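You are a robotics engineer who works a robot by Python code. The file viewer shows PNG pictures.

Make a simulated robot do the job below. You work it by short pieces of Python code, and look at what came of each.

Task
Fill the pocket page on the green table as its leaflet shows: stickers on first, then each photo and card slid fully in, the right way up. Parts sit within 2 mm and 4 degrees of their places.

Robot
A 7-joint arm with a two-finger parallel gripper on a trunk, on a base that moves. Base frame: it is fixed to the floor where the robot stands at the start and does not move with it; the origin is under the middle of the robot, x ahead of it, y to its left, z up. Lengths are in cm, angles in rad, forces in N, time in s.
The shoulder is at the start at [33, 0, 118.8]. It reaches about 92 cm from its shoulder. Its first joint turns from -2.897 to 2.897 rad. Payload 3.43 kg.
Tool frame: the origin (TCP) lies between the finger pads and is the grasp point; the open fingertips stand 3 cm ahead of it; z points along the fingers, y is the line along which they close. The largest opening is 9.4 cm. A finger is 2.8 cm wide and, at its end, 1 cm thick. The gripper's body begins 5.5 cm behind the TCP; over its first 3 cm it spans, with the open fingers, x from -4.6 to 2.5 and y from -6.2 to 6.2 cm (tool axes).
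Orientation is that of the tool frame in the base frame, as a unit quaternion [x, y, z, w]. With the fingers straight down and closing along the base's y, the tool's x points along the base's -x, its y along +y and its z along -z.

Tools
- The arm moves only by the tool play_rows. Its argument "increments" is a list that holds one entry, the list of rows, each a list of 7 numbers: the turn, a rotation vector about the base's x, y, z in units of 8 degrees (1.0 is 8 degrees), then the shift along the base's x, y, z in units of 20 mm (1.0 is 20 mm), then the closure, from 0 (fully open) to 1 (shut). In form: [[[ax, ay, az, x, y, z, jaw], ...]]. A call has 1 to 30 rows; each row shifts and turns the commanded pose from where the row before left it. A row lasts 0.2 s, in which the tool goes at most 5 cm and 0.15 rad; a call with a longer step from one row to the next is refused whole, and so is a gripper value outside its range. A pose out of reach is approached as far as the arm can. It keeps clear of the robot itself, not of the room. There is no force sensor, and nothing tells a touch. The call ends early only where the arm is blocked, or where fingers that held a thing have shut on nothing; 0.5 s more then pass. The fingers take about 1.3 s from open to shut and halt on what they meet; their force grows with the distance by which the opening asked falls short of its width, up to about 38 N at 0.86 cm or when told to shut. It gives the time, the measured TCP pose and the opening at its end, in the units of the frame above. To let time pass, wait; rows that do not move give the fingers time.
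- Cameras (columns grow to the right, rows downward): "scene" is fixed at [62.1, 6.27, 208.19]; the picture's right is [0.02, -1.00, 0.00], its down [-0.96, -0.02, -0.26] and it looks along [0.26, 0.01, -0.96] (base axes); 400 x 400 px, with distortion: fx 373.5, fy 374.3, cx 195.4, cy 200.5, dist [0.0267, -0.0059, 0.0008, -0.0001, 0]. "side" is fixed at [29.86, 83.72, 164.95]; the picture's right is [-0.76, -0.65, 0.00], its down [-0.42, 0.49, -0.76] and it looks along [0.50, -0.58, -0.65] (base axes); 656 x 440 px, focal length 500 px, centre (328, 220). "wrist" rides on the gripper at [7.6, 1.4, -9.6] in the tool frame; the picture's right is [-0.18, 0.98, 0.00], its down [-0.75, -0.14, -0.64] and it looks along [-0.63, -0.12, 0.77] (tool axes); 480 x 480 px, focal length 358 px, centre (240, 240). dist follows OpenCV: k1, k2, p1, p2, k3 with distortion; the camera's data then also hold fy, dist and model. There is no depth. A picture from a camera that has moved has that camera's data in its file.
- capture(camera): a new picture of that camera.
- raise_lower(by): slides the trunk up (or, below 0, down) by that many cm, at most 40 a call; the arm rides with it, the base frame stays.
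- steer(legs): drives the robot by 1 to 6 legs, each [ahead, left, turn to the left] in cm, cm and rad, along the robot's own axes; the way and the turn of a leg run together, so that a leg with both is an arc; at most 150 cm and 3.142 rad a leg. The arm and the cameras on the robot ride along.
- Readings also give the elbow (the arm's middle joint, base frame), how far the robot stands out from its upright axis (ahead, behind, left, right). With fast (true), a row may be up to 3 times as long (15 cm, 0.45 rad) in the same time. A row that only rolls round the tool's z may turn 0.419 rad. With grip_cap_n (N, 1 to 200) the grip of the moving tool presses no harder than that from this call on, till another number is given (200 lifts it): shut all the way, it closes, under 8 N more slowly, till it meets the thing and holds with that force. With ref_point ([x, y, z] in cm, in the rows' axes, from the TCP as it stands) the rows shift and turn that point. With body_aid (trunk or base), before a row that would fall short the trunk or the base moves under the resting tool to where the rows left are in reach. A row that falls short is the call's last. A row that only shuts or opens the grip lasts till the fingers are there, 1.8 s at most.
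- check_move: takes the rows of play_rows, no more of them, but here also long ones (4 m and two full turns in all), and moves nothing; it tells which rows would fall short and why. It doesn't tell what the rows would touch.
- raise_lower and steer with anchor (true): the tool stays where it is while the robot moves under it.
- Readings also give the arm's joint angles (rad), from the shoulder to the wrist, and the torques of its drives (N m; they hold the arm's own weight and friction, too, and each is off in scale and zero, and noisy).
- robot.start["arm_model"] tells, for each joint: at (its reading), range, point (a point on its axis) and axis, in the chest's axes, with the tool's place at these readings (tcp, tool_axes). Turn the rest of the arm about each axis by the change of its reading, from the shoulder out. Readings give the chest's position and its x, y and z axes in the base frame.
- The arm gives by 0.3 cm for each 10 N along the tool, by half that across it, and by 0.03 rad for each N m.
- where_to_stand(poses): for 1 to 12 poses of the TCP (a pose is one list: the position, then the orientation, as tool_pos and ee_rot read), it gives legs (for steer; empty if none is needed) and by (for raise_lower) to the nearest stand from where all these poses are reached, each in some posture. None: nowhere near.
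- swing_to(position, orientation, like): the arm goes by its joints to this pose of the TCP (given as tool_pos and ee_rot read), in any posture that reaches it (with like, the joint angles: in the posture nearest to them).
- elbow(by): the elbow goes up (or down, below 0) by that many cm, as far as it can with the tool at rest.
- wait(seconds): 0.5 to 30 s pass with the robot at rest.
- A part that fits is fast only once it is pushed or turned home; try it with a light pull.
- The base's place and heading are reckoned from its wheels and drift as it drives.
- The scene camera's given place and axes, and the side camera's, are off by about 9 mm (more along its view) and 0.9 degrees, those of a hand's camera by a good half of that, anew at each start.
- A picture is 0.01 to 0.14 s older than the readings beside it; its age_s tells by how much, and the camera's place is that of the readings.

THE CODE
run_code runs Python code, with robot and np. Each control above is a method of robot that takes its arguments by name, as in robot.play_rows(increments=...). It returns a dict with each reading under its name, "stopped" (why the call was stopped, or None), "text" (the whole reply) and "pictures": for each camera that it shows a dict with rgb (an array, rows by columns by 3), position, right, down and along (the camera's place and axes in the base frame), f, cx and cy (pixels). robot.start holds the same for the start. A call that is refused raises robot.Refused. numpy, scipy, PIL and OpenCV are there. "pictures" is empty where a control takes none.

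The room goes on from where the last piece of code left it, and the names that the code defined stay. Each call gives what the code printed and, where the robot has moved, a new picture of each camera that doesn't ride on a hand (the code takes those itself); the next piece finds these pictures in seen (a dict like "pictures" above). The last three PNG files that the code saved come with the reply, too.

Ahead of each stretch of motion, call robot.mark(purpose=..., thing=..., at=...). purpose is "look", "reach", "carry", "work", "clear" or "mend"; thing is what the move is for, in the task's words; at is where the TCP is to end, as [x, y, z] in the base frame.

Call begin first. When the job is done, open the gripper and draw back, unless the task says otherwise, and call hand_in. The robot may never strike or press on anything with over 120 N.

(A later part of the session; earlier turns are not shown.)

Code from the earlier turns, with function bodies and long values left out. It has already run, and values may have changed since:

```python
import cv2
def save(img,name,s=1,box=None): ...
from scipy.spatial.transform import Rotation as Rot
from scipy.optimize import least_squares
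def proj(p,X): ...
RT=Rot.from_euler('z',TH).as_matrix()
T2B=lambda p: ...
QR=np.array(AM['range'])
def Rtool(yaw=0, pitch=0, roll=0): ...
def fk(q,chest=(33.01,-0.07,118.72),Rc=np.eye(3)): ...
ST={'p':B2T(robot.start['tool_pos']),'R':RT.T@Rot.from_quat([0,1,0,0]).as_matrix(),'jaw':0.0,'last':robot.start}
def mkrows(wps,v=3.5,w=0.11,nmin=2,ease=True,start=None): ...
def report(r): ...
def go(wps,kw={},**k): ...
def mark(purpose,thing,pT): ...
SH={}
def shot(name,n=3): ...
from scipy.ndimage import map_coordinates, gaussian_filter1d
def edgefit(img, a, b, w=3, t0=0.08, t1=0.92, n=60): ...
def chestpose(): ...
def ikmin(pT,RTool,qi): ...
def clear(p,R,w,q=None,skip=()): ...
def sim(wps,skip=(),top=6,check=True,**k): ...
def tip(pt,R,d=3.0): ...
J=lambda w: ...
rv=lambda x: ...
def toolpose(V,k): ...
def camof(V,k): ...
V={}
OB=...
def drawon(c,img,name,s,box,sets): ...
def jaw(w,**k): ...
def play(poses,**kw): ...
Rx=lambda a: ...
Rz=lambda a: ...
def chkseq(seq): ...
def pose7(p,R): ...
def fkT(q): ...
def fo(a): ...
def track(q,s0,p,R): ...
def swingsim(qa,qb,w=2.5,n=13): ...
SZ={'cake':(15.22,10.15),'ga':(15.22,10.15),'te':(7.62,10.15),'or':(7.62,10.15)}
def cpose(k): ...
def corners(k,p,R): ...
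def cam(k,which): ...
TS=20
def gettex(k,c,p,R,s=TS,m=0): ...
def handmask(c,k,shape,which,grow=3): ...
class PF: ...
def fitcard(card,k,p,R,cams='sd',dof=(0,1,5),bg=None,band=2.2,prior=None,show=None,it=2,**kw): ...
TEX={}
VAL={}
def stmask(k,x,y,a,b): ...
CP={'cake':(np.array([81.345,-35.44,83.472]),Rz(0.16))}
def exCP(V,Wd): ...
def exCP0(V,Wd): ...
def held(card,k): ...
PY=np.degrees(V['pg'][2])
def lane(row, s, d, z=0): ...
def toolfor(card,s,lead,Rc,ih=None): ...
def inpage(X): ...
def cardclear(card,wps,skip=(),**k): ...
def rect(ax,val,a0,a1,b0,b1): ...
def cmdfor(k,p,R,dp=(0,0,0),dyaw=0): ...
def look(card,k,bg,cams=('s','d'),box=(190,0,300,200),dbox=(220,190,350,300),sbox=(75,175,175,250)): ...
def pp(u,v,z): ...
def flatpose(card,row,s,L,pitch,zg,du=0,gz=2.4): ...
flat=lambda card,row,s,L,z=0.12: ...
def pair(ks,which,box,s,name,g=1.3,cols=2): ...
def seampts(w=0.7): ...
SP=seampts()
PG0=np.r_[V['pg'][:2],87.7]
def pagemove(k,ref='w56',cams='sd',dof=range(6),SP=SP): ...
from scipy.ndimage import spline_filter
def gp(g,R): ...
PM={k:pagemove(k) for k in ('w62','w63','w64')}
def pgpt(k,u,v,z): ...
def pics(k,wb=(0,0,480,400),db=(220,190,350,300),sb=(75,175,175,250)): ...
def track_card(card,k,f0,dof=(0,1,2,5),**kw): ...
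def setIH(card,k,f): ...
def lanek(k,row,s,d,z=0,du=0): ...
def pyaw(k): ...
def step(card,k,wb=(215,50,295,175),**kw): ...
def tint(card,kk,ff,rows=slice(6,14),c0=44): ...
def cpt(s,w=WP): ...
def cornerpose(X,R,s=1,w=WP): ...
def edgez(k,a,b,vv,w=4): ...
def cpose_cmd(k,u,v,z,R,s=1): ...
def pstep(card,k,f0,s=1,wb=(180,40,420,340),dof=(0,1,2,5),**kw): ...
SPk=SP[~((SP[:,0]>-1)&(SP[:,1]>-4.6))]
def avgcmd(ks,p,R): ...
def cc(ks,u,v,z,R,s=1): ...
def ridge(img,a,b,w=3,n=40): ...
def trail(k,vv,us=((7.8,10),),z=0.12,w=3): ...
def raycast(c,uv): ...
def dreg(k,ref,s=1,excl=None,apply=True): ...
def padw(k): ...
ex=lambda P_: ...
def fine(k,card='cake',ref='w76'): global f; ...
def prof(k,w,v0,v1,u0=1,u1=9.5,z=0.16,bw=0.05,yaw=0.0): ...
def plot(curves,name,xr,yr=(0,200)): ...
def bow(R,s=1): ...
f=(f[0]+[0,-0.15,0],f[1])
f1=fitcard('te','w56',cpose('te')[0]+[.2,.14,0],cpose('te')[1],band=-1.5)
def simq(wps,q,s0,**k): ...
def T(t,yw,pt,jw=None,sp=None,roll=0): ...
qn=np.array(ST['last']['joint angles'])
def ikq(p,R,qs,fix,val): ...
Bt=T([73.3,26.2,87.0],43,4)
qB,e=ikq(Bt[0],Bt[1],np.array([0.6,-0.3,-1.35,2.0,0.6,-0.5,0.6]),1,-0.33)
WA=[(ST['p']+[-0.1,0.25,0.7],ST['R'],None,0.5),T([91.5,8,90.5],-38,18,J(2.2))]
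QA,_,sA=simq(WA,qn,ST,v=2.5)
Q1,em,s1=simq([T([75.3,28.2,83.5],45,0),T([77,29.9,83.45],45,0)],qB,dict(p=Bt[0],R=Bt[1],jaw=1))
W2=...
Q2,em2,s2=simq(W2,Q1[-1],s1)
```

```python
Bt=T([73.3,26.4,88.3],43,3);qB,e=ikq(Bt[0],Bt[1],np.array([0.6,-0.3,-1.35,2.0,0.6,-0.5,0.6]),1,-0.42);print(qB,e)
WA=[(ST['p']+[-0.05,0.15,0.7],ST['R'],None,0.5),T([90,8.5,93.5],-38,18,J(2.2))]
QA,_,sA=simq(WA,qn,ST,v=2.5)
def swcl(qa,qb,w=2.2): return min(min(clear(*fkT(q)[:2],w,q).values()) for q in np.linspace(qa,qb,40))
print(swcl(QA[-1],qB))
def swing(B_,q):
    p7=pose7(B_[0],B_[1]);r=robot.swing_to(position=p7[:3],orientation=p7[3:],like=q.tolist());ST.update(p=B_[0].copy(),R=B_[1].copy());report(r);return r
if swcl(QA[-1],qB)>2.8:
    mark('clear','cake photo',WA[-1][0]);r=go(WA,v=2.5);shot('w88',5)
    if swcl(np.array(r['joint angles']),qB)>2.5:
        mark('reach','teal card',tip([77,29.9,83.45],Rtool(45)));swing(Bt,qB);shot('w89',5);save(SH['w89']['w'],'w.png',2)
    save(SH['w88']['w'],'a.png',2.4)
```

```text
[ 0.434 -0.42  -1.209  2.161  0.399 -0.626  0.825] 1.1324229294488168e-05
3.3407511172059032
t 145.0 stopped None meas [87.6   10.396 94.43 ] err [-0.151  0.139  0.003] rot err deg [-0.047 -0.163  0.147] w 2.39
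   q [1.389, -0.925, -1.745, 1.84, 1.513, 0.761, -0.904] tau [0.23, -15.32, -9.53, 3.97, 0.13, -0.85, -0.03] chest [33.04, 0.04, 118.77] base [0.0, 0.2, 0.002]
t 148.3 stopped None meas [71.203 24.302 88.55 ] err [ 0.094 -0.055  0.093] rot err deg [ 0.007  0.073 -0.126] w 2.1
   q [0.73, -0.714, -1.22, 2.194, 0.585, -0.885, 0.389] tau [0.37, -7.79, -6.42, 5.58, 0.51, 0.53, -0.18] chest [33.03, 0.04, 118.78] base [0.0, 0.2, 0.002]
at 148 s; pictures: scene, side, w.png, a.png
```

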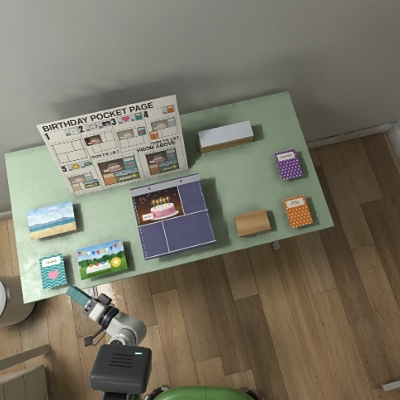

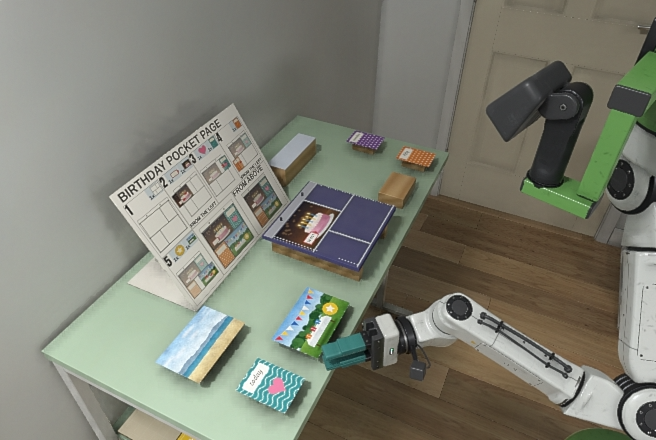

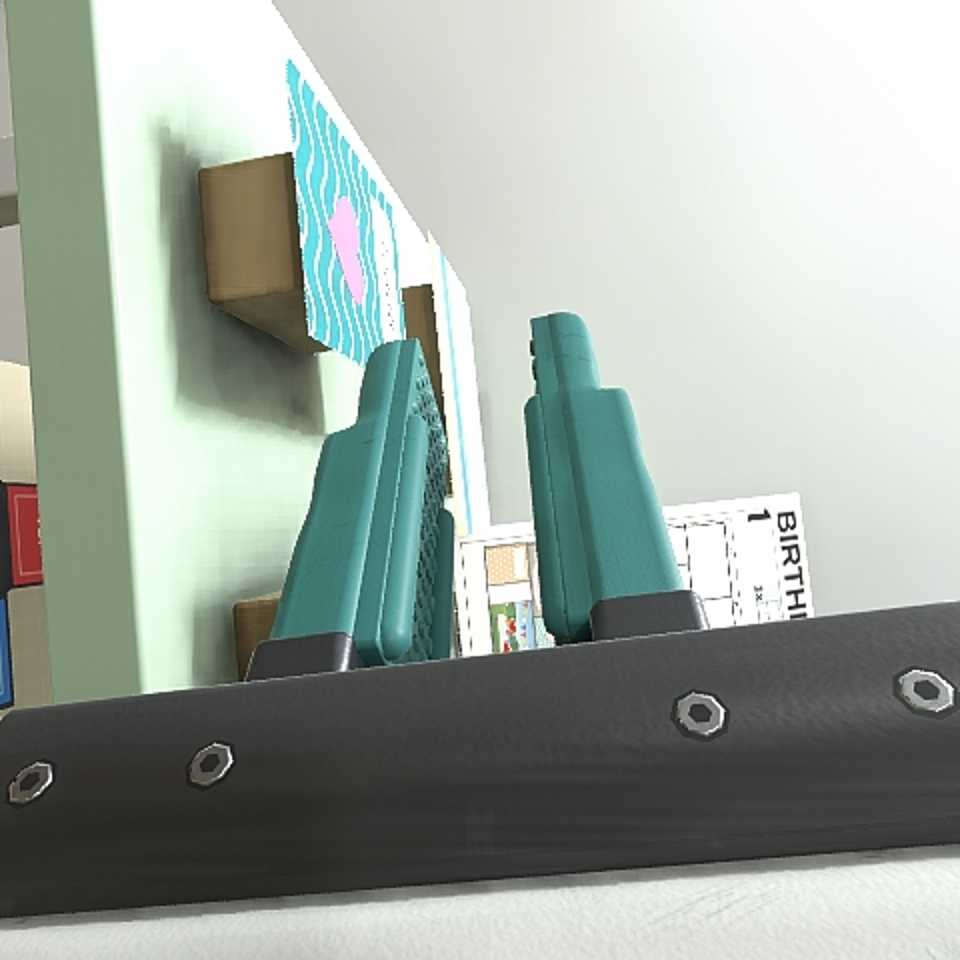

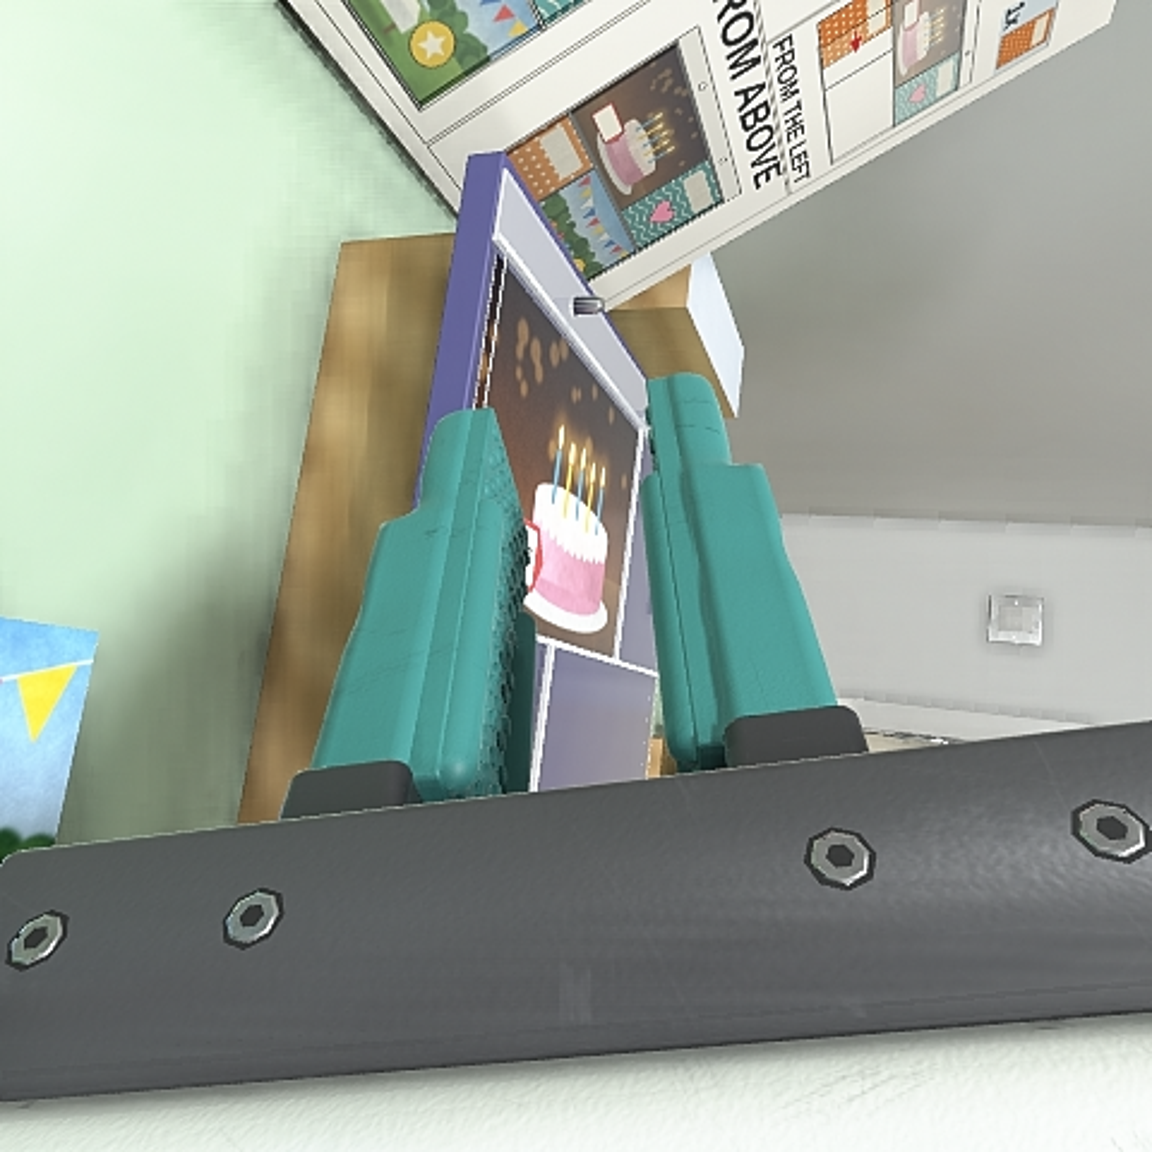

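```python
def comptex(card,items,m=0.08):
    w,h=SZ[card];nx,ny=int(round(w*TS)),int(round(h*TS));X,Y=np.meshgrid((np.arange(nx)+.5-nx/2)/TS,-(np.arange(ny)+.5-ny/2)/TS);X=np.clip(X,-w/2+m,w/2-m);Y=np.clip(Y,-h/2+m,h/2-m);acc=0;ws=0
    for k,which,(p,R),wt in items:
        c=cam(k,which);uv=proj(c,np.c_[Y.ravel(),-X.ravel(),0*X.ravel()]@R.T+p).reshape(ny,nx,2).astype(np.float32)
        t=cv2.remap(c['rgb'].astype(np.float32),uv[...,0],uv[...,1],cv2.INTER_CUBIC);ok=cv2.remap((~handmask(c,k,c['rgb'].shape,which,7)).astype(np.float32),uv[...,0],uv[...,1],cv2.INTER_LINEAR)>.99
        acc=acc+t*ok[...,None]*wt;ws=ws+ok*wt
    return (acc/np.maximum(ws,1e-9)[...,None]).astype(np.float32),(ws>0).astype(np.float32)
CP['te']=(cpose('te')[0]+[0.203,0.09,0],Rz(0.09))
tl=[comptex('te',[(k,'w',ps,1)])[0] for k,ps in (('w28',cpose('te')),('w29',cpose('te')),('w34',CP['te']),('w35',CP['te']),('w89',CP['te']))]+[comptex('te',[('w89','d',CP['te'],1)])[0]]
save(np.clip(np.hstack(tl),0,255),'a.png',1.7)
c=cam('w89','w');drawon(c,c['rgb'],'b.png',6,(90,15,240,200),[corners('te',*CP['te'])])
qn=np.array(ST['last']['joint angles'])
Q1,em,s1=simq([T([75.3,28.2,83.5],45,0),T([77,29.9,83.45],45,0)],qn,ST);print(Q1[-1],em)
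for W2 in ([T([77,29.5,88],45,0),T([80,10,93],45,0),T([86,-20,94],45,0),T([89.3,-27.8,88],45,0,roll=-3.2),T([89.3,-25,88],45,0,roll=-3.2)],
           [T([77,29,88],42,0),T([80,10,93],20,0),T([86,-20,94],25,0),T([89.3,-27.8,88],45,0,roll=-3.2),T([89.3,-25,88],45,0,roll=-3.2)]):
    Q2,em2,s2=simq(W2,Q1[-1],s1);print(np.round(Q2[::3],2),em2)
    chkseq([('a',w[0],w[1]) for w in [T([75.3,28.2,83.5],45,0),T([77,29.9,83.45],45,0)]+W2+[T([94,-27,86],45,22),T([94,-22,86],45,22)]])
```

```text
[ 0.851 -0.588 -1.319  1.932  0.816 -0.752  0.243] 0.0021484495615625085
[[ 0.85 -0.59 -1.32  1.93  0.82 -0.75  0.24]
 [ 0.89 -0.65 -1.37  2.08  0.66 -0.87  0.37]
 [ 0.96 -0.53 -1.3   2.25  0.74 -1.08  0.51]
 [ 1.11 -0.33 -1.23  2.3   0.96 -1.22  0.62]
 [ 1.24 -0.04 -1.23  2.23  1.22 -1.19  0.71]
 [ 1.22  0.27 -1.12  2.07  1.51 -1.1   0.68]
 [ 1.13  0.49 -0.98  1.79  1.76 -1.1   0.53]
 [ 1.02  0.59 -0.9   1.48  1.87 -1.15  0.28]] 0.0034514086208341775
every row is in reach
[[ 0.85 -0.59 -1.32  1.93  0.82 -0.75  0.24]
 [ 0.86 -0.73 -1.33  2.09  0.6  -0.78  0.33]
 [ 0.89 -0.77 -1.24  2.27  0.52 -0.81  0.41]
 [ 1.   -0.67 -1.17  2.36  0.57 -0.91  0.51]
 [ 1.16 -0.42 -1.14  2.36  0.77 -1.07  0.65]
 [ 1.31 -0.08 -1.17  2.25  1.01 -1.03  0.78]
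 [ 1.24  0.34 -1.08  1.97  1.45 -0.94  0.68]
 [ 1.03  0.6  -0.92  1.48  1.89 -1.14  0.28]] 0.006079326138884361
every row is in reach
at 148 s; pictures: scene, side, a.png, b.png
```

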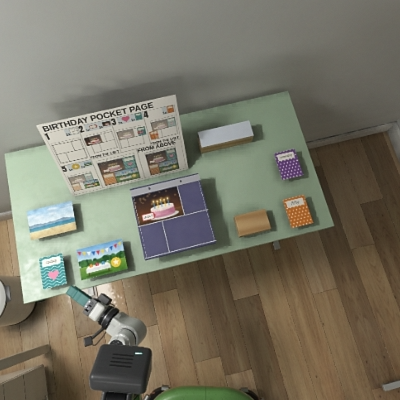

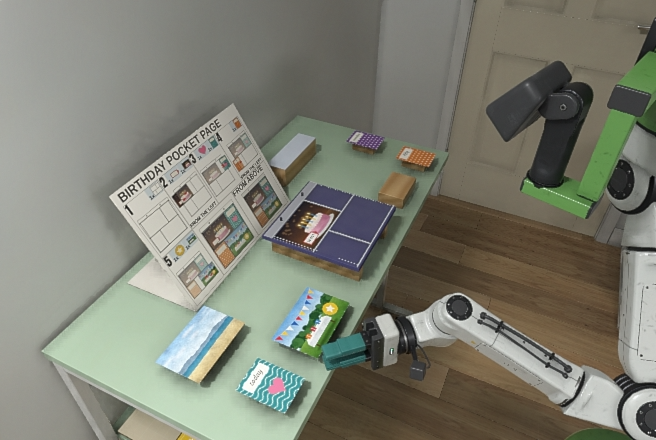

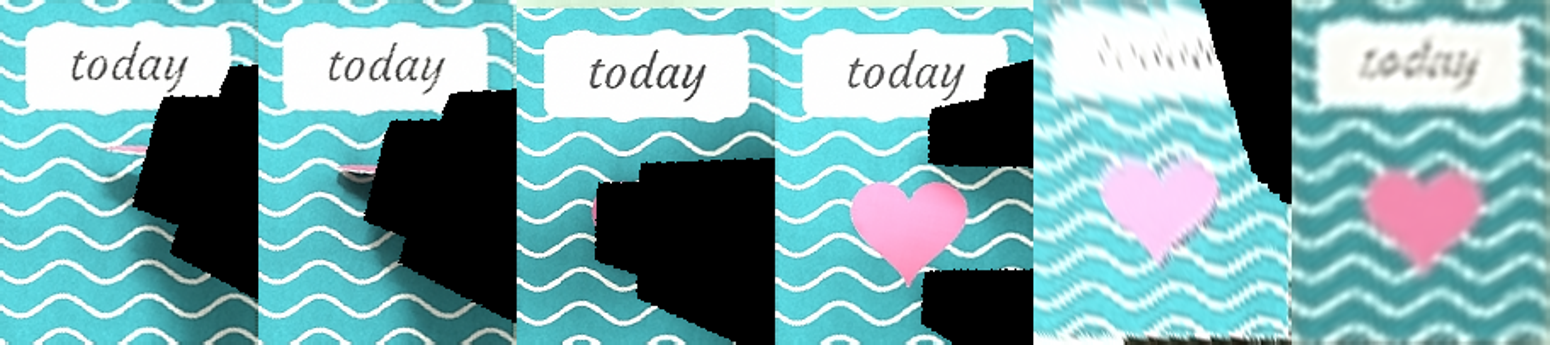

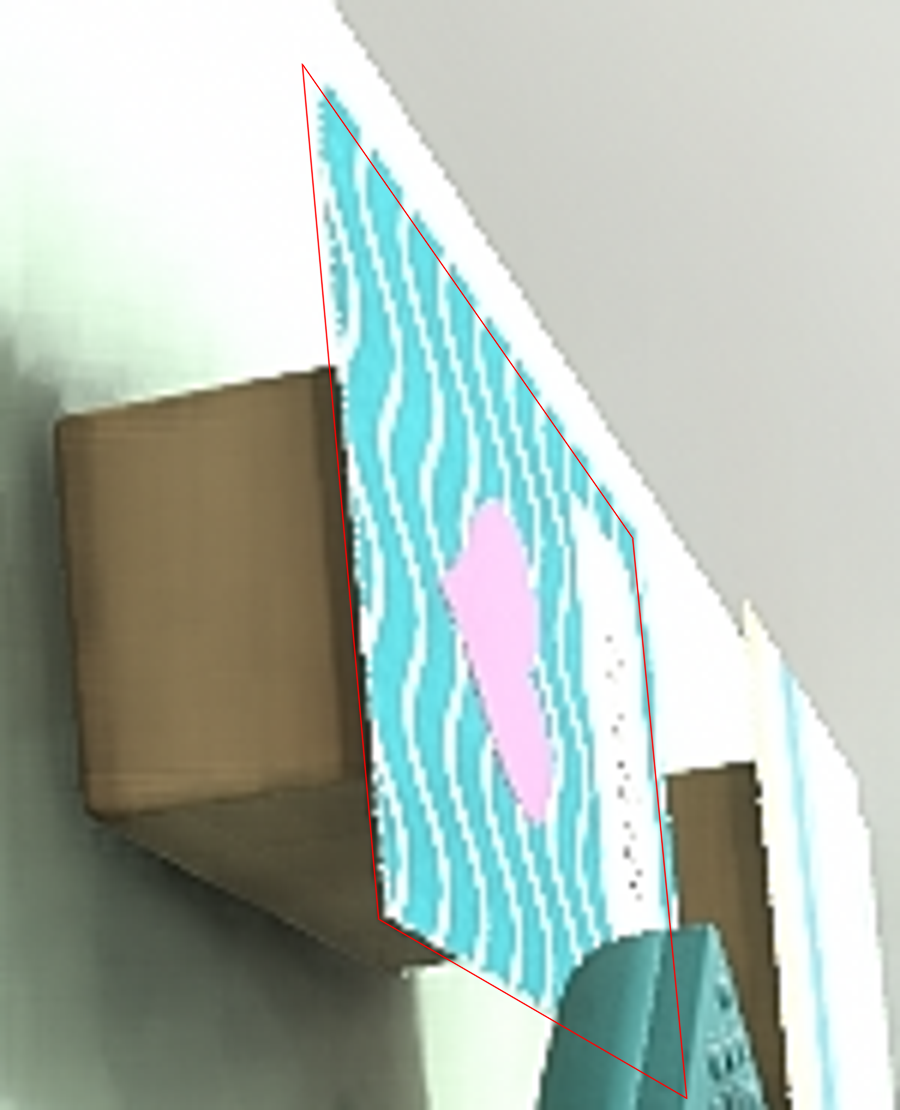

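```python
def selfreg(card,k,p,R,segs,w=4):
    c=cam(k,'w')
    for ww in (w,2):
        C=corners(card,p,R);uv=proj(c,C);Ls=[(i,j,t0,t1,edgefit(c['rgb'],uv[i],uv[j],ww,t0,t1)) for i,j,t0,t1 in segs]
        def fn(x):
            q=proj(c,corners(card,p+x[:3],Rz(x[3])@R));return np.r_[[(q[i]+(q[j]-q[i])*t)@l[:2]+l[2] for i,j,t0,t1,l in Ls for t in (t0,t1)],x[2]*2]
        s=least_squares(fn,np.zeros(4));p,R=p+s.x[:3],Rz(s.x[3])@R
    print(k,p,np.round(s.fun,2));return p,R
p28=selfreg('te','w28',*cpose('te'),[(0,3,.05,.95),(3,2,.05,.95),(0,1,.05,.85),(2,1,.02,.15)])
t28,v28=comptex('te',[('w28','w',p28,1)])
def align(card,k,p,R,tref,vref):
    def fn(x):
        t,v=comptex(card,[(k,'w',(p+x[:3],Rz(x[3])@R),1)]);m=cv2.erode(v*vref,np.ones((15,15)));return ((cv2.GaussianBlur(t[...,0],(0,0),2)-cv2.GaussianBlur(tref[...,0],(0,0),2))*m)[::2,::2].ravel().astype(float)
    s=least_squares(fn,np.zeros(4),jac=lambda x:np.array([(fn(x+.02*e)-fn(x-.02*e))/.04 for e in np.eye(4)]).T,max_nfev=12,loss='soft_l1',f_scale=10);return comptex(card,[(k,'w',(p+s.x[:3],Rz(s.x[3])@R),1)])
hm_=stmask('te',0,-1.54,2.2,2.2)
t34,v34=align('te','w34',CP['te'][0]+[-.25,0,0],CP['te'][1],t28,v28*hm_);t35,v35=align('te','w35',CP['te'][0]+[-.25,0,0],CP['te'][1],t28,v28*hm_)
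Tt=t28.copy();per=t28[:,:51]
for i in (1,2): x0=int(round(50.8*i));Tt[:,x0:x0+51]=per[:,:Tt[:,x0:x0+51].shape[1]]
Tt[:72]=t34[:72];hk=cv2.dilate(((t35[...,0]-t35[...,1])>25).astype(np.uint8),np.ones((3,3)))>0;Tt[hk]=t35[hk]
TEX['te']=Tt;VAL['te']=None;save(np.clip(Tt,0,255),'a.png',3)
for cs in 'sd':
    for bd in (-1.5,2.2): fitcard('te','w89',*CP['te'],cams=cs,band=bd)
Rg=Rtool(45,0);cn=corners('te',*CP['te'])[1];tg=cn+1.5*Rg[:,2]+[0.04,0,-0.02];pg_=tip(tg,Rg)-[0.03,-0.03,0.03]
W=[(pg_-3.4*Rg[:,2]+[0,0,0.6],Rtool(44.5,0.5),None),(pg_-2*Rg[:,2],Rg,None,1.5),(pg_,Rg,None,1.0)]
sim(W,v=2.5,skip=('teal',),check=False)
r=go(W,v=2.5)
shot('w90',6);c=cam('w90','w');drawon(c,c['rgb'],'w.png',3,(100,0,400,350),[corners('te',*CP['te'])])
```

```text
w28 [80.822 32.499 83.482] [-0.02 -0.16 -0.14 -0.07 -0.06 -0.08 -0.1  -0.23  0.04]
te w89 s p [81.069 32.666 83.472] rot [0.    0.    0.266] sd [0.003 0.006 0.013] blur [0.3   0.137] rms 4.4
te w89 s p [81.071 32.643 83.472] rot [0.    0.    0.255] sd [0.003 0.004 0.01 ] blur [0.325 0.244] rms 4.7
te w89 d p [81.121 32.612 83.472] rot [0.    0.    0.223] sd [0.001 0.002 0.004] blur [0.397 0.513] rms 4.3
te w89 d p [81.118 32.612 83.472] rot [0.   0.   0.16] sd [0.001 0.002 0.003] blur [0.392 0.546] rms 4.5
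7 rows; end q [ 0.85 -0.58 -1.32  1.93  0.82 -0.75  0.25] ik err 0.0
   [(('flo', 'table'), (0.82, 3)), (('rail', 'table'), (1.01, 6)), (('motor', 'table'), (1.28, 6)), (('flo', 'garden'), (1.69, 2)), (('fup', 'garden'), (2.0, 5)), (('body', 'table'), (2.21, 6))]
t 150.2 stopped None meas [74.943 27.617 83.2  ] err [ 0.021 -0.109 -0.222] rot err deg [ 0.041  0.07  -0.12 ] w 2.1
   q [0.836, -0.567, -1.326, 1.932, 0.808, -0.731, 0.274] tau [-0.33, -7.11, -5.69, 6.29, 0.49, 0.43, -0.13] chest [33.03, 0.04, 118.78] base [0.0, 0.2, 0.002]
at 150 s; pictures: scene, side, a.png, w.png
```

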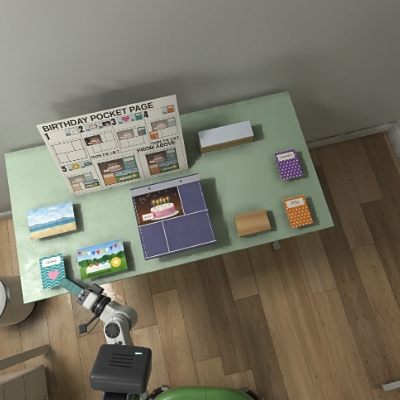

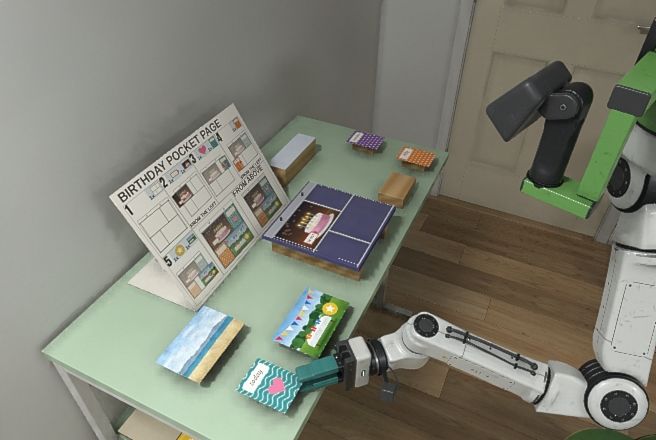

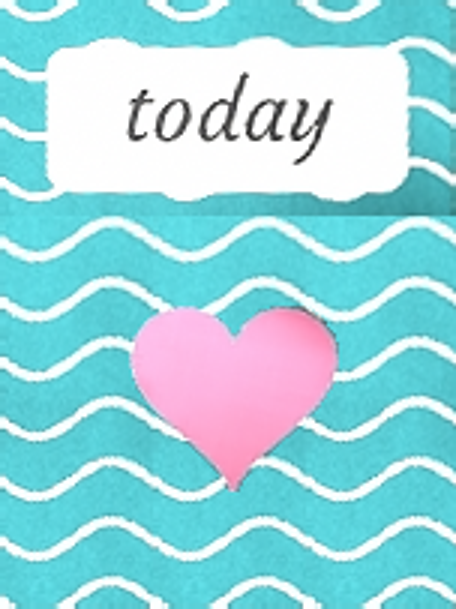

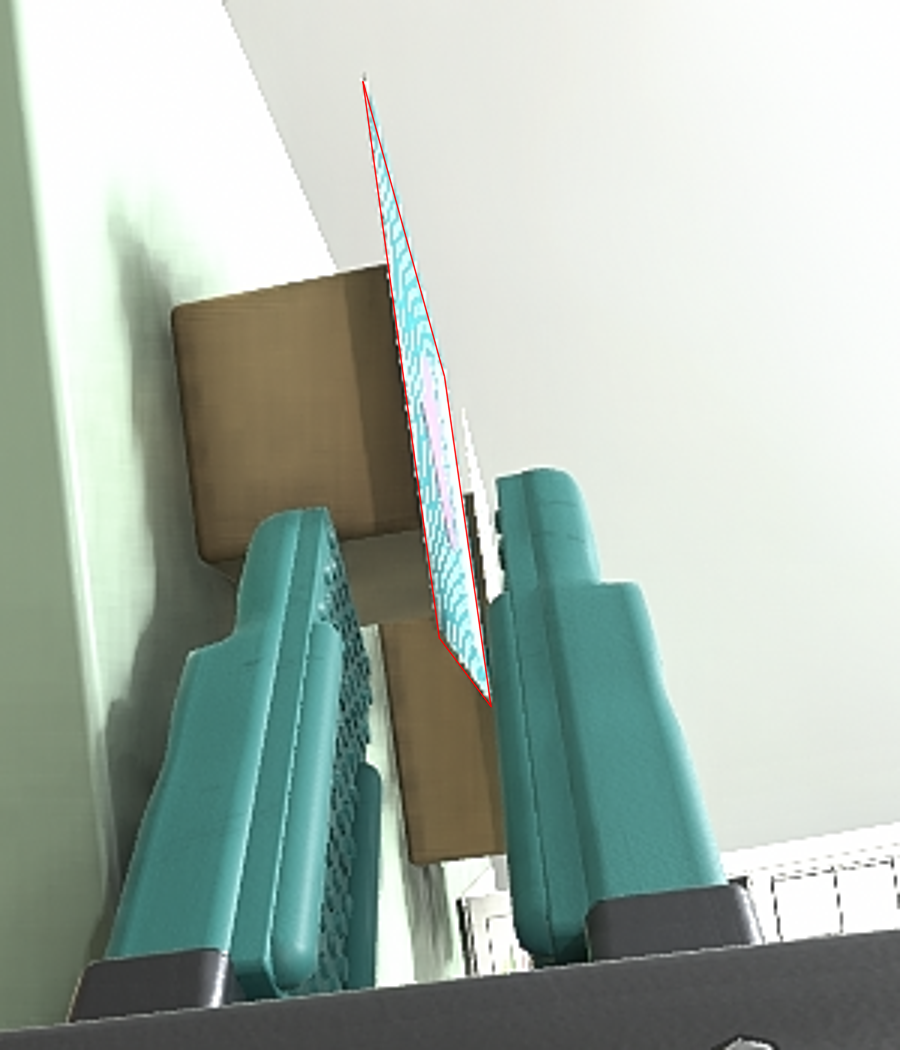

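```python
p,R=toolpose(V,'w90');H=(corners('te',*CP['te'])-p)@R;print(H)
dz=H[1,1]-0.02+0.02
r=play([(ST['p']+[0,0,dz],ST['R'],J(1.5))]);jaw(0,grip_cap_n=12)
shot('w91',6);p,R=toolpose(V,'w91');f=track_card('te','w91',CP['te']);print(f[0])
c=cam('w91','w');drawon(c,c['rgb'],'w.png',5,(150,0,330,200),[corners('te',*CP['te'])])
```

```text
[[ 5.475  0.111  6.865]
 [ 0.069  0.111  1.495]
 [-7.084  0.147  8.697]
 [-1.677  0.146 14.067]]
t 151.2 stopped None meas [74.909 27.647 83.53 ] err [-0.012 -0.079 -0.004] rot err deg [0.011 0.181 0.136] w 1.54
   q [0.84, -0.569, -1.33, 1.934, 0.801, -0.733, 0.278] tau [0.48, -7.09, -6.25, 5.56, 0.52, 0.46, -0.13] chest [33.03, 0.04, 118.78] base [0.0, 0.2, 0.002]
t 152.4 stopped None meas [74.949 27.678 83.53 ] err [ 0.028 -0.048 -0.004] rot err deg [ 0.122  0.21  -0.12 ] w 0.01
   q [0.841, -0.569, -1.333, 1.932, 0.803, -0.731, 0.278] tau [0.0, -7.01, -5.82, 6.17, 0.5, 0.49, -0.14] chest [33.03, 0.04, 118.78] base [0.0, 0.2, 0.002]
w91 yaw -0.05 page [[-11.84, 45.89, -3.88], [-11.84, 38.27, -3.88], [-1.69, 38.26, -3.88], [-1.69, 45.88, -3.88]] 
    in hand [[5.52, 0.0, 6.92], [0.1, 0.01, 1.56], [-7.04, 0.06, 8.78], [-1.62, 0.05, 14.14]]
[81.087 32.653 83.573]
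at 152 s; pictures: scene, side, w.png
```

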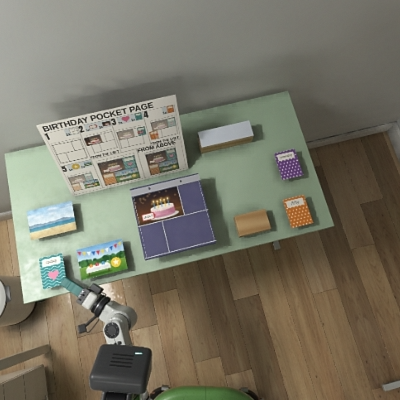

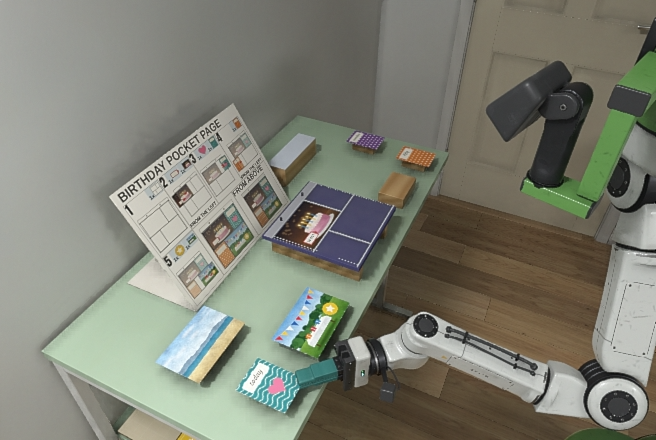

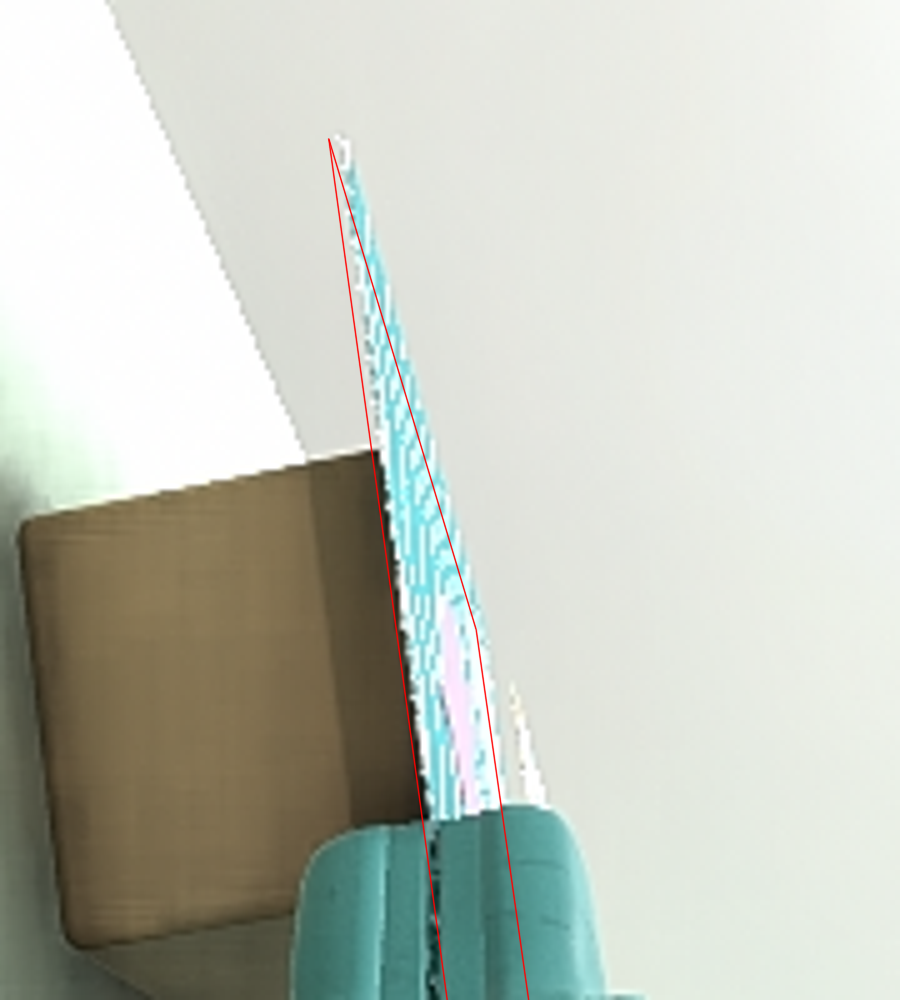

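```python
setIH('te','w91',f)
def pagemove2(k,ref,SP,base=None,dof=range(6),quiet=False):
    dof=list(dof);dat=[];t0,R0=base or (np.zeros(3),np.eye(3))
    for w in 'sd':
        c=cam(k,w)
        def g(kk): a=np.log(SH[kk][w]['rgb'].mean(2).astype(np.float64)+10);return cv2.GaussianBlur(a,(0,0),.7)-cv2.GaussianBlur(a,(0,0),1.6)
        uv=proj(c,SP@(R0@Rz(PY)).T+PG0+t0);hm=handmask(c,k,c['rgb'].shape,w,9)|handmask(c,ref,c['rgb'].shape,w,9);ok=~hm[tuple(np.round(uv).astype(int).T[::-1])]
        dat.append((c,map_coordinates(g(ref),uv[ok].T[::-1],order=3),spline_filter(g(k)),SP[ok]))
    def un(x): e=np.zeros(6);e[dof]=x;return t0+e[:3],rv(e[3:]*.1)@R0
    def fn(x):
        t,R=un(x);o=[]
        for c,a,b,S_ in dat:
            y=map_coordinates(b,proj(c,S_@(R@Rz(PY)).T+PG0+t).T[::-1],order=3,prefilter=False);o.append(y-a*(a@y)/(a@a))
        return np.concatenate(o)*100
    s=least_squares(fn,np.zeros(len(dof))+1e-3,loss='cauchy',f_scale=2);t,R=un(s.x);Q=np.array([[13,11.8,0],[-10.6,11.8,0],[-10.6,-11.8,0],[13,-11.8,0]])
    if not quiet: print(k,'page t',t,'rot',np.degrees(Rot.from_matrix(R).as_rotvec()),'dz BL,FL,FR,BR',np.round((Q@R.T+t)[:,2],2))
    return t,R
for k in ('w72','w73'): pagemove2(k,'w56',SP,dof=(0,1,5))
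PM['w89']=pagemove2('w89','w56',SPk,dof=(0,1,5))
OB['teal']=([77.3,30.6,80],[84.5,34.4,83.45])
Rc=Rz(pyaw('w89'))@Rx(-3.5);p1,R1=toolfor('te',-1,lanek('w89',1,-1,0.0,0.85),Rc);print(p1)
W=[(ST['p']+[-0.3,-0.8,4.0],Rg,None,2.0),([77,10,92.5],Rg,None),([83,-16,94.5],Rg,None),(p1+[-1.0,1.5,3],R1,None,3),(p1,R1,None,1.5)]
sim(W,v=4.2);cardclear('te',W,v=4.2)
```

```text
w72 page t [ 0.    -0.118  0.   ] rot [0.    0.    0.412] dz BL,FL,FR,BR [0. 0. 0. 0.]
w73 page t [ 0.    -0.104  0.   ] rot [0.   0.   0.39] dz BL,FL,FR,BR [0. 0. 0. 0.]
w89 page t [-0.001 -0.115  0.   ] rot [0.    0.    0.427] dz BL,FL,FR,BR [0. 0. 0. 0.]
[ 87.434 -30.101  88.817]
23 rows; end q [ 0.97  0.6  -0.83  1.45  1.86 -1.19  0.28] ik err 0.0
   [(('flo', 'teal'), (0.83, 0)), (('rail', 'cake'), (0.96, 22)), (('body', 'cake'), (1.04, 22)), (('rail', 'table'), (1.13, 0)), (('fup', 'teal'), (1.21, 0)), (('rail', 'board'), (1.4, 9))]
23 rows: every row is in reach
  card board [26.5, 26.1, 25.6, 24.0, 20.7, 16.5, 12.4, 9.2, 6.7, 5.9, 6.2, 6.5, 6.8, 6.9, 6.9, 6.5, 5.9, 5.1, 4.3, 3.4, 2.3, 1.2, 0.7]
  card teal [0.9, 2.4, 4.0, 5.3, 6.6, 8.8, 12.3, 15.7, 19.2, 22.8, 26.6, 30.3, 33.8, 37.1, 40.1, 43.1, 46.0, 48.5, 50.4, 51.4, 52.0, 52.3, 52.3]
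at 152 s; pictures: scene, side
```

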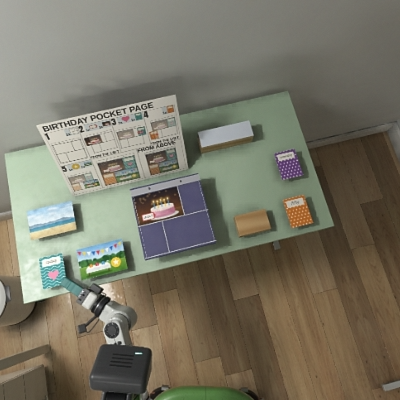

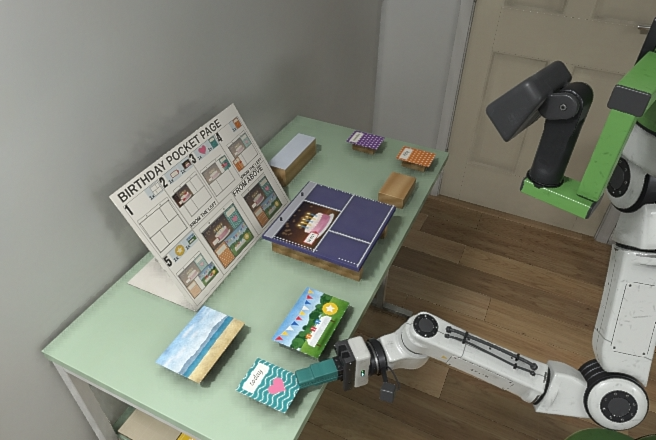

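```python
mark('carry','teal card',p1+[0,2.4,-0.65])
W=[(ST['p']+[-0.3,-0.8,4.0],Rg,None,2.0),([76.5,10,93.5],Rg,None),([82,-16,95.3],Rg,None),(p1+[-1.0,1.5,3],R1,None,3),(p1,R1,None,1.5)]
sim(W,v=4.2,check=False);r=go(W,v=4.2)
SPt=SP[~((SP[:,0]>-1)&(SP[:,1]<-3))]
DB=(295,150,425,250);SB=(160,150,260,230)
def step2(card,k,ref,SP_,wb=(190,10,300,200),db=DB,sb=SB,f0=None):
    shot(k,6);PM[k]=pagemove2(k,ref,SP_,PM[ref]);h=f0 or held(card,k)
    if f0 is None: print('held',np.round(inpage(corners(card,*h)),2).tolist())
    f=track_card(card,k,h);t,R=PM[k];R=Rz(np.degrees(Rot.from_matrix(R).as_rotvec()[2]));print('   rel. to page',np.round(inpage((corners(card,*f)-PG0-t*[1,1,0])@R+PG0),2).tolist())
    pics(k,wb,db,sb);c=cam(k,'w');drawon(c,c['rgb'],'w.png',1150/max(wb[3]-wb[1],wb[2]-wb[0]),wb,[corners(card,*h)] if f0 is None else []);return f
f=step2('te','w92','w89',SPt)
for cs in 'sd':
    g=fitcard('te','w92',*held('te','w92'),cams=cs,band=-1.5);print(np.round(inpage(corners('te',*g)),2).tolist())
```

```text
23 rows; end q [ 0.97  0.6  -0.82  1.45  1.85 -1.2   0.29] ik err 0.0
   [(('flo', 'teal'), (0.83, 0)), (('rail', 'cake'), (0.96, 22)), (('body', 'cake'), (1.04, 22)), (('rail', 'table'), (1.12, 0)), (('fup', 'teal'), (1.19, 0)), (('flo', 'garden'), (1.79, 0))]
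t 157.5 stopped None meas [ 87.417 -30.02   88.89 ] err [-0.017  0.081  0.073] rot err deg [0.051 0.062 0.015] w 0.01
   q [0.993, 0.621, -0.869, 1.45, 1.881, -1.173, 0.281] tau [0.16, 16.94, 4.43, 6.28, 0.87, 0.4, -0.05] chest [33.05, 0.02, 118.78] base [0.0, 0.2, 0.002]
w92 page t [-0.    -0.114 -0.   ] rot [0.003 0.008 0.428] dz BL,FL,FR,BR [-0.  0.  0. -0.]
held [[0.3, -11.89, 0.98], [0.36, -19.49, 1.45], [10.51, -19.41, 1.43], [10.45, -11.8, 0.96]]
w92 yaw 0.53 page [[0.31, -11.94, 0.91], [0.38, -19.55, 1.37], [10.53, -19.46, 1.36], [10.46, -11.85, 0.89]] 
    in hand [[5.47, -0.05, 6.89], [0.05, -0.05, 1.54], [-7.08, -0.05, 8.76], [-1.66, -0.05, 14.11]]
   rel. to page [[0.22, -11.83, 0.91], [0.24, -19.44, 1.37], [10.39, -19.42, 1.36], [10.37, -11.81, 0.89]]
te w92 s p [ 93.473 -25.072  88.655] rot [-3.476  0.086  0.593] sd [0.004 0.007 0.016] blur [0.343 0.16 ] rms 4.3
[[0.29, -11.92, 0.98], [0.34, -19.53, 1.45], [10.49, -19.47, 1.43], [10.44, -11.86, 0.96]]
te w92 d p [ 93.473 -24.978  88.655] rot [-3.476  0.078  0.865] sd [0.003 0.006 0.011] blur [0.106 0.15 ] rms 4.7
[[0.27, -11.85, 0.98], [0.35, -19.46, 1.45], [10.5, -19.35, 1.43], [10.42, -11.74, 0.96]]
at 158 s; pictures: scene, side, d.png, s.png, w.png
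```

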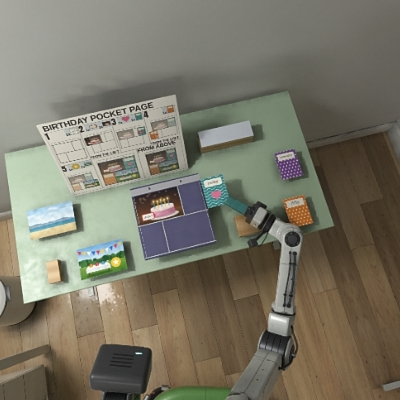

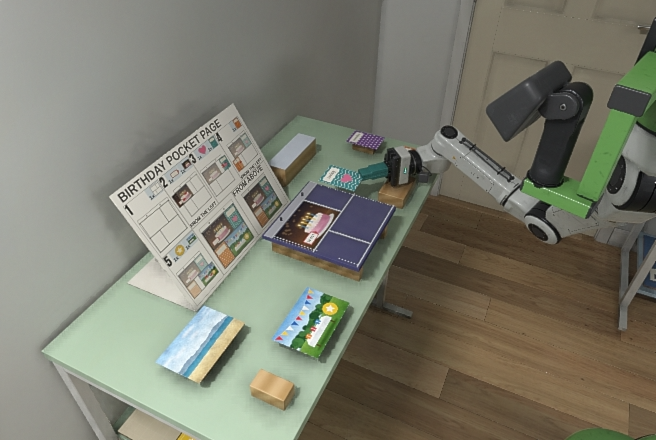

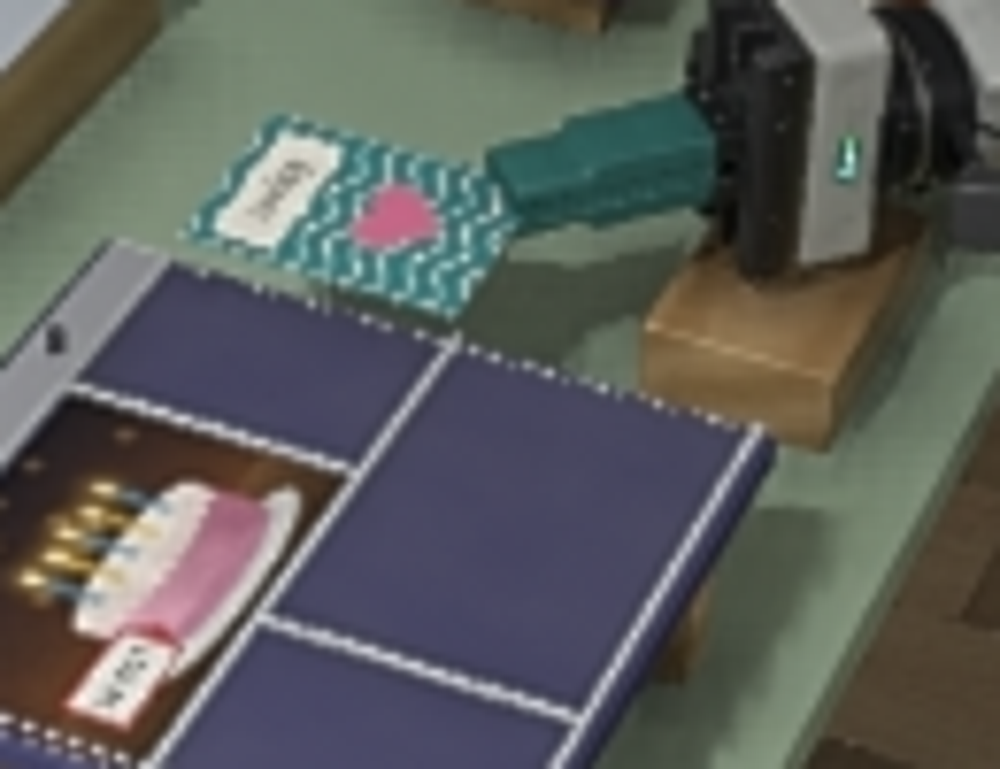

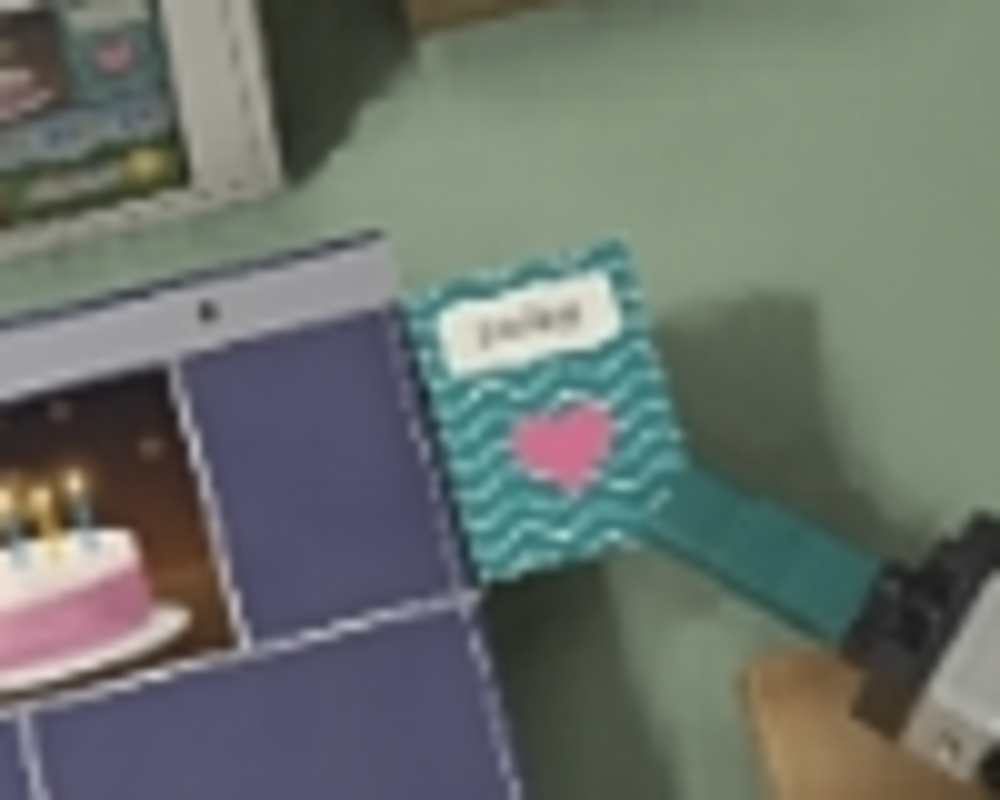

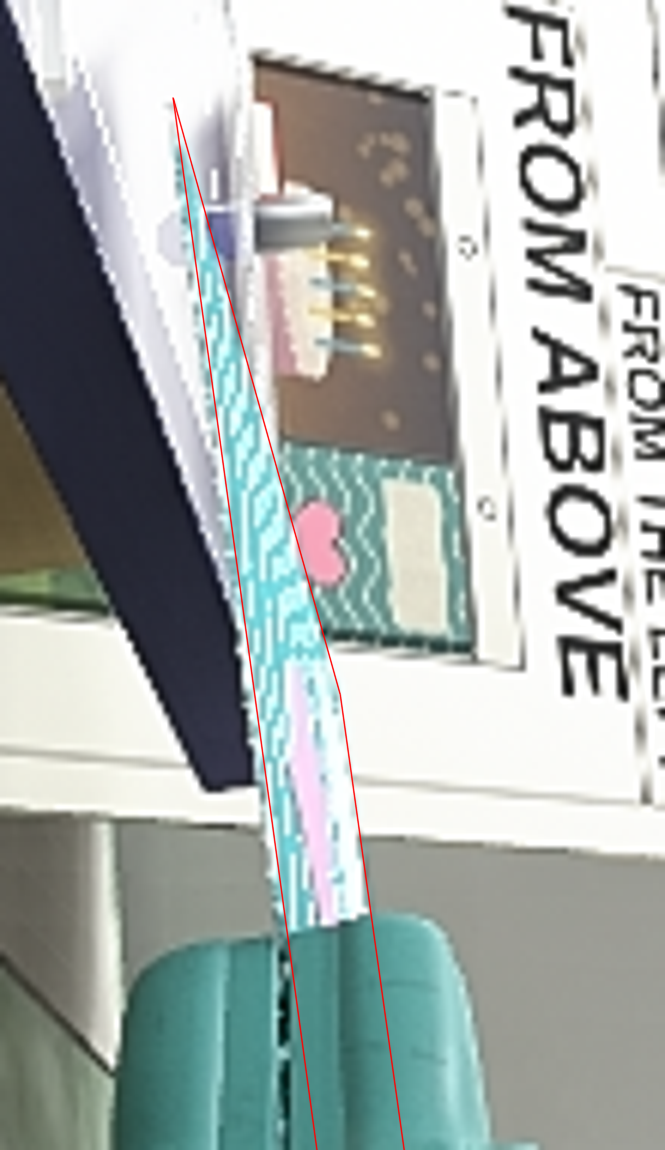

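```python
setIH('te','w92',f);IN=Rz(pyaw('w92'))[:,1]
W=[(ST['p']+0.22*IN+[-0.04,0,-0.4],ST['R'],None,0.3),(ST['p']+0.29*IN+[-0.04,0,-0.78],ST['R'],None,0.22)];sim(W,check=False,ease=False)
r=go(W,ease=False,kw=dict(grip_cap_n=10))
f=step2('te','w93','w89',SPt,wb=(190,0,290,110))
```

```text
4 rows; end q [ 0.99  0.61 -0.87  1.44  1.88 -1.17  0.26] ik err 0.0
   [(('rail', 'cake'), (0.18, 3)), (('body', 'cake'), (0.26, 3)), (('flange', 'cake'), (1.17, 3)), (('wrist', 'cake'), (2.26, 3)), (('motor', 'cake'), (2.8, 3)), (('wrist', 'orange'), (3.09, 3))]
t 158.6 stopped None meas [ 87.36  -29.849  88.21 ] err [-0.031 -0.038  0.173] rot err deg [0.051 0.062 0.015] w 0.01
   q [0.991, 0.611, -0.869, 1.443, 1.878, -1.175, 0.267] tau [-0.71, 16.35, 2.82, 5.26, 0.44, 0.51, -0.19] chest [33.03, 0.02, 118.78] base [0.0, 0.2, 0.002]
w93 page t [-0.    -0.114 -0.   ] rot [0.004 0.009 0.427] dz BL,FL,FR,BR [-0.  0.  0. -0.]
held [[0.17, -11.73, 0.25], [0.24, -19.33, 0.71], [10.39, -19.24, 0.69], [10.32, -11.63, 0.23]]
w93 yaw 0.52 page [[0.22, -11.68, 0.19], [0.29, -19.29, 0.65], [10.44, -19.19, 0.63], [10.37, -11.59, 0.17]] 
    in hand [[5.47, -0.04, 6.96], [0.05, -0.04, 1.61], [-7.08, -0.04, 8.83], [-1.66, -0.04, 14.18]]
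   rel. to page [[0.13, -11.57, 0.19], [0.15, -19.17, 0.65], [10.3, -19.16, 0.63], [10.28, -11.55, 0.17]]
at 159 s; pictures: scene, side, d.png, s.png, w.png
```

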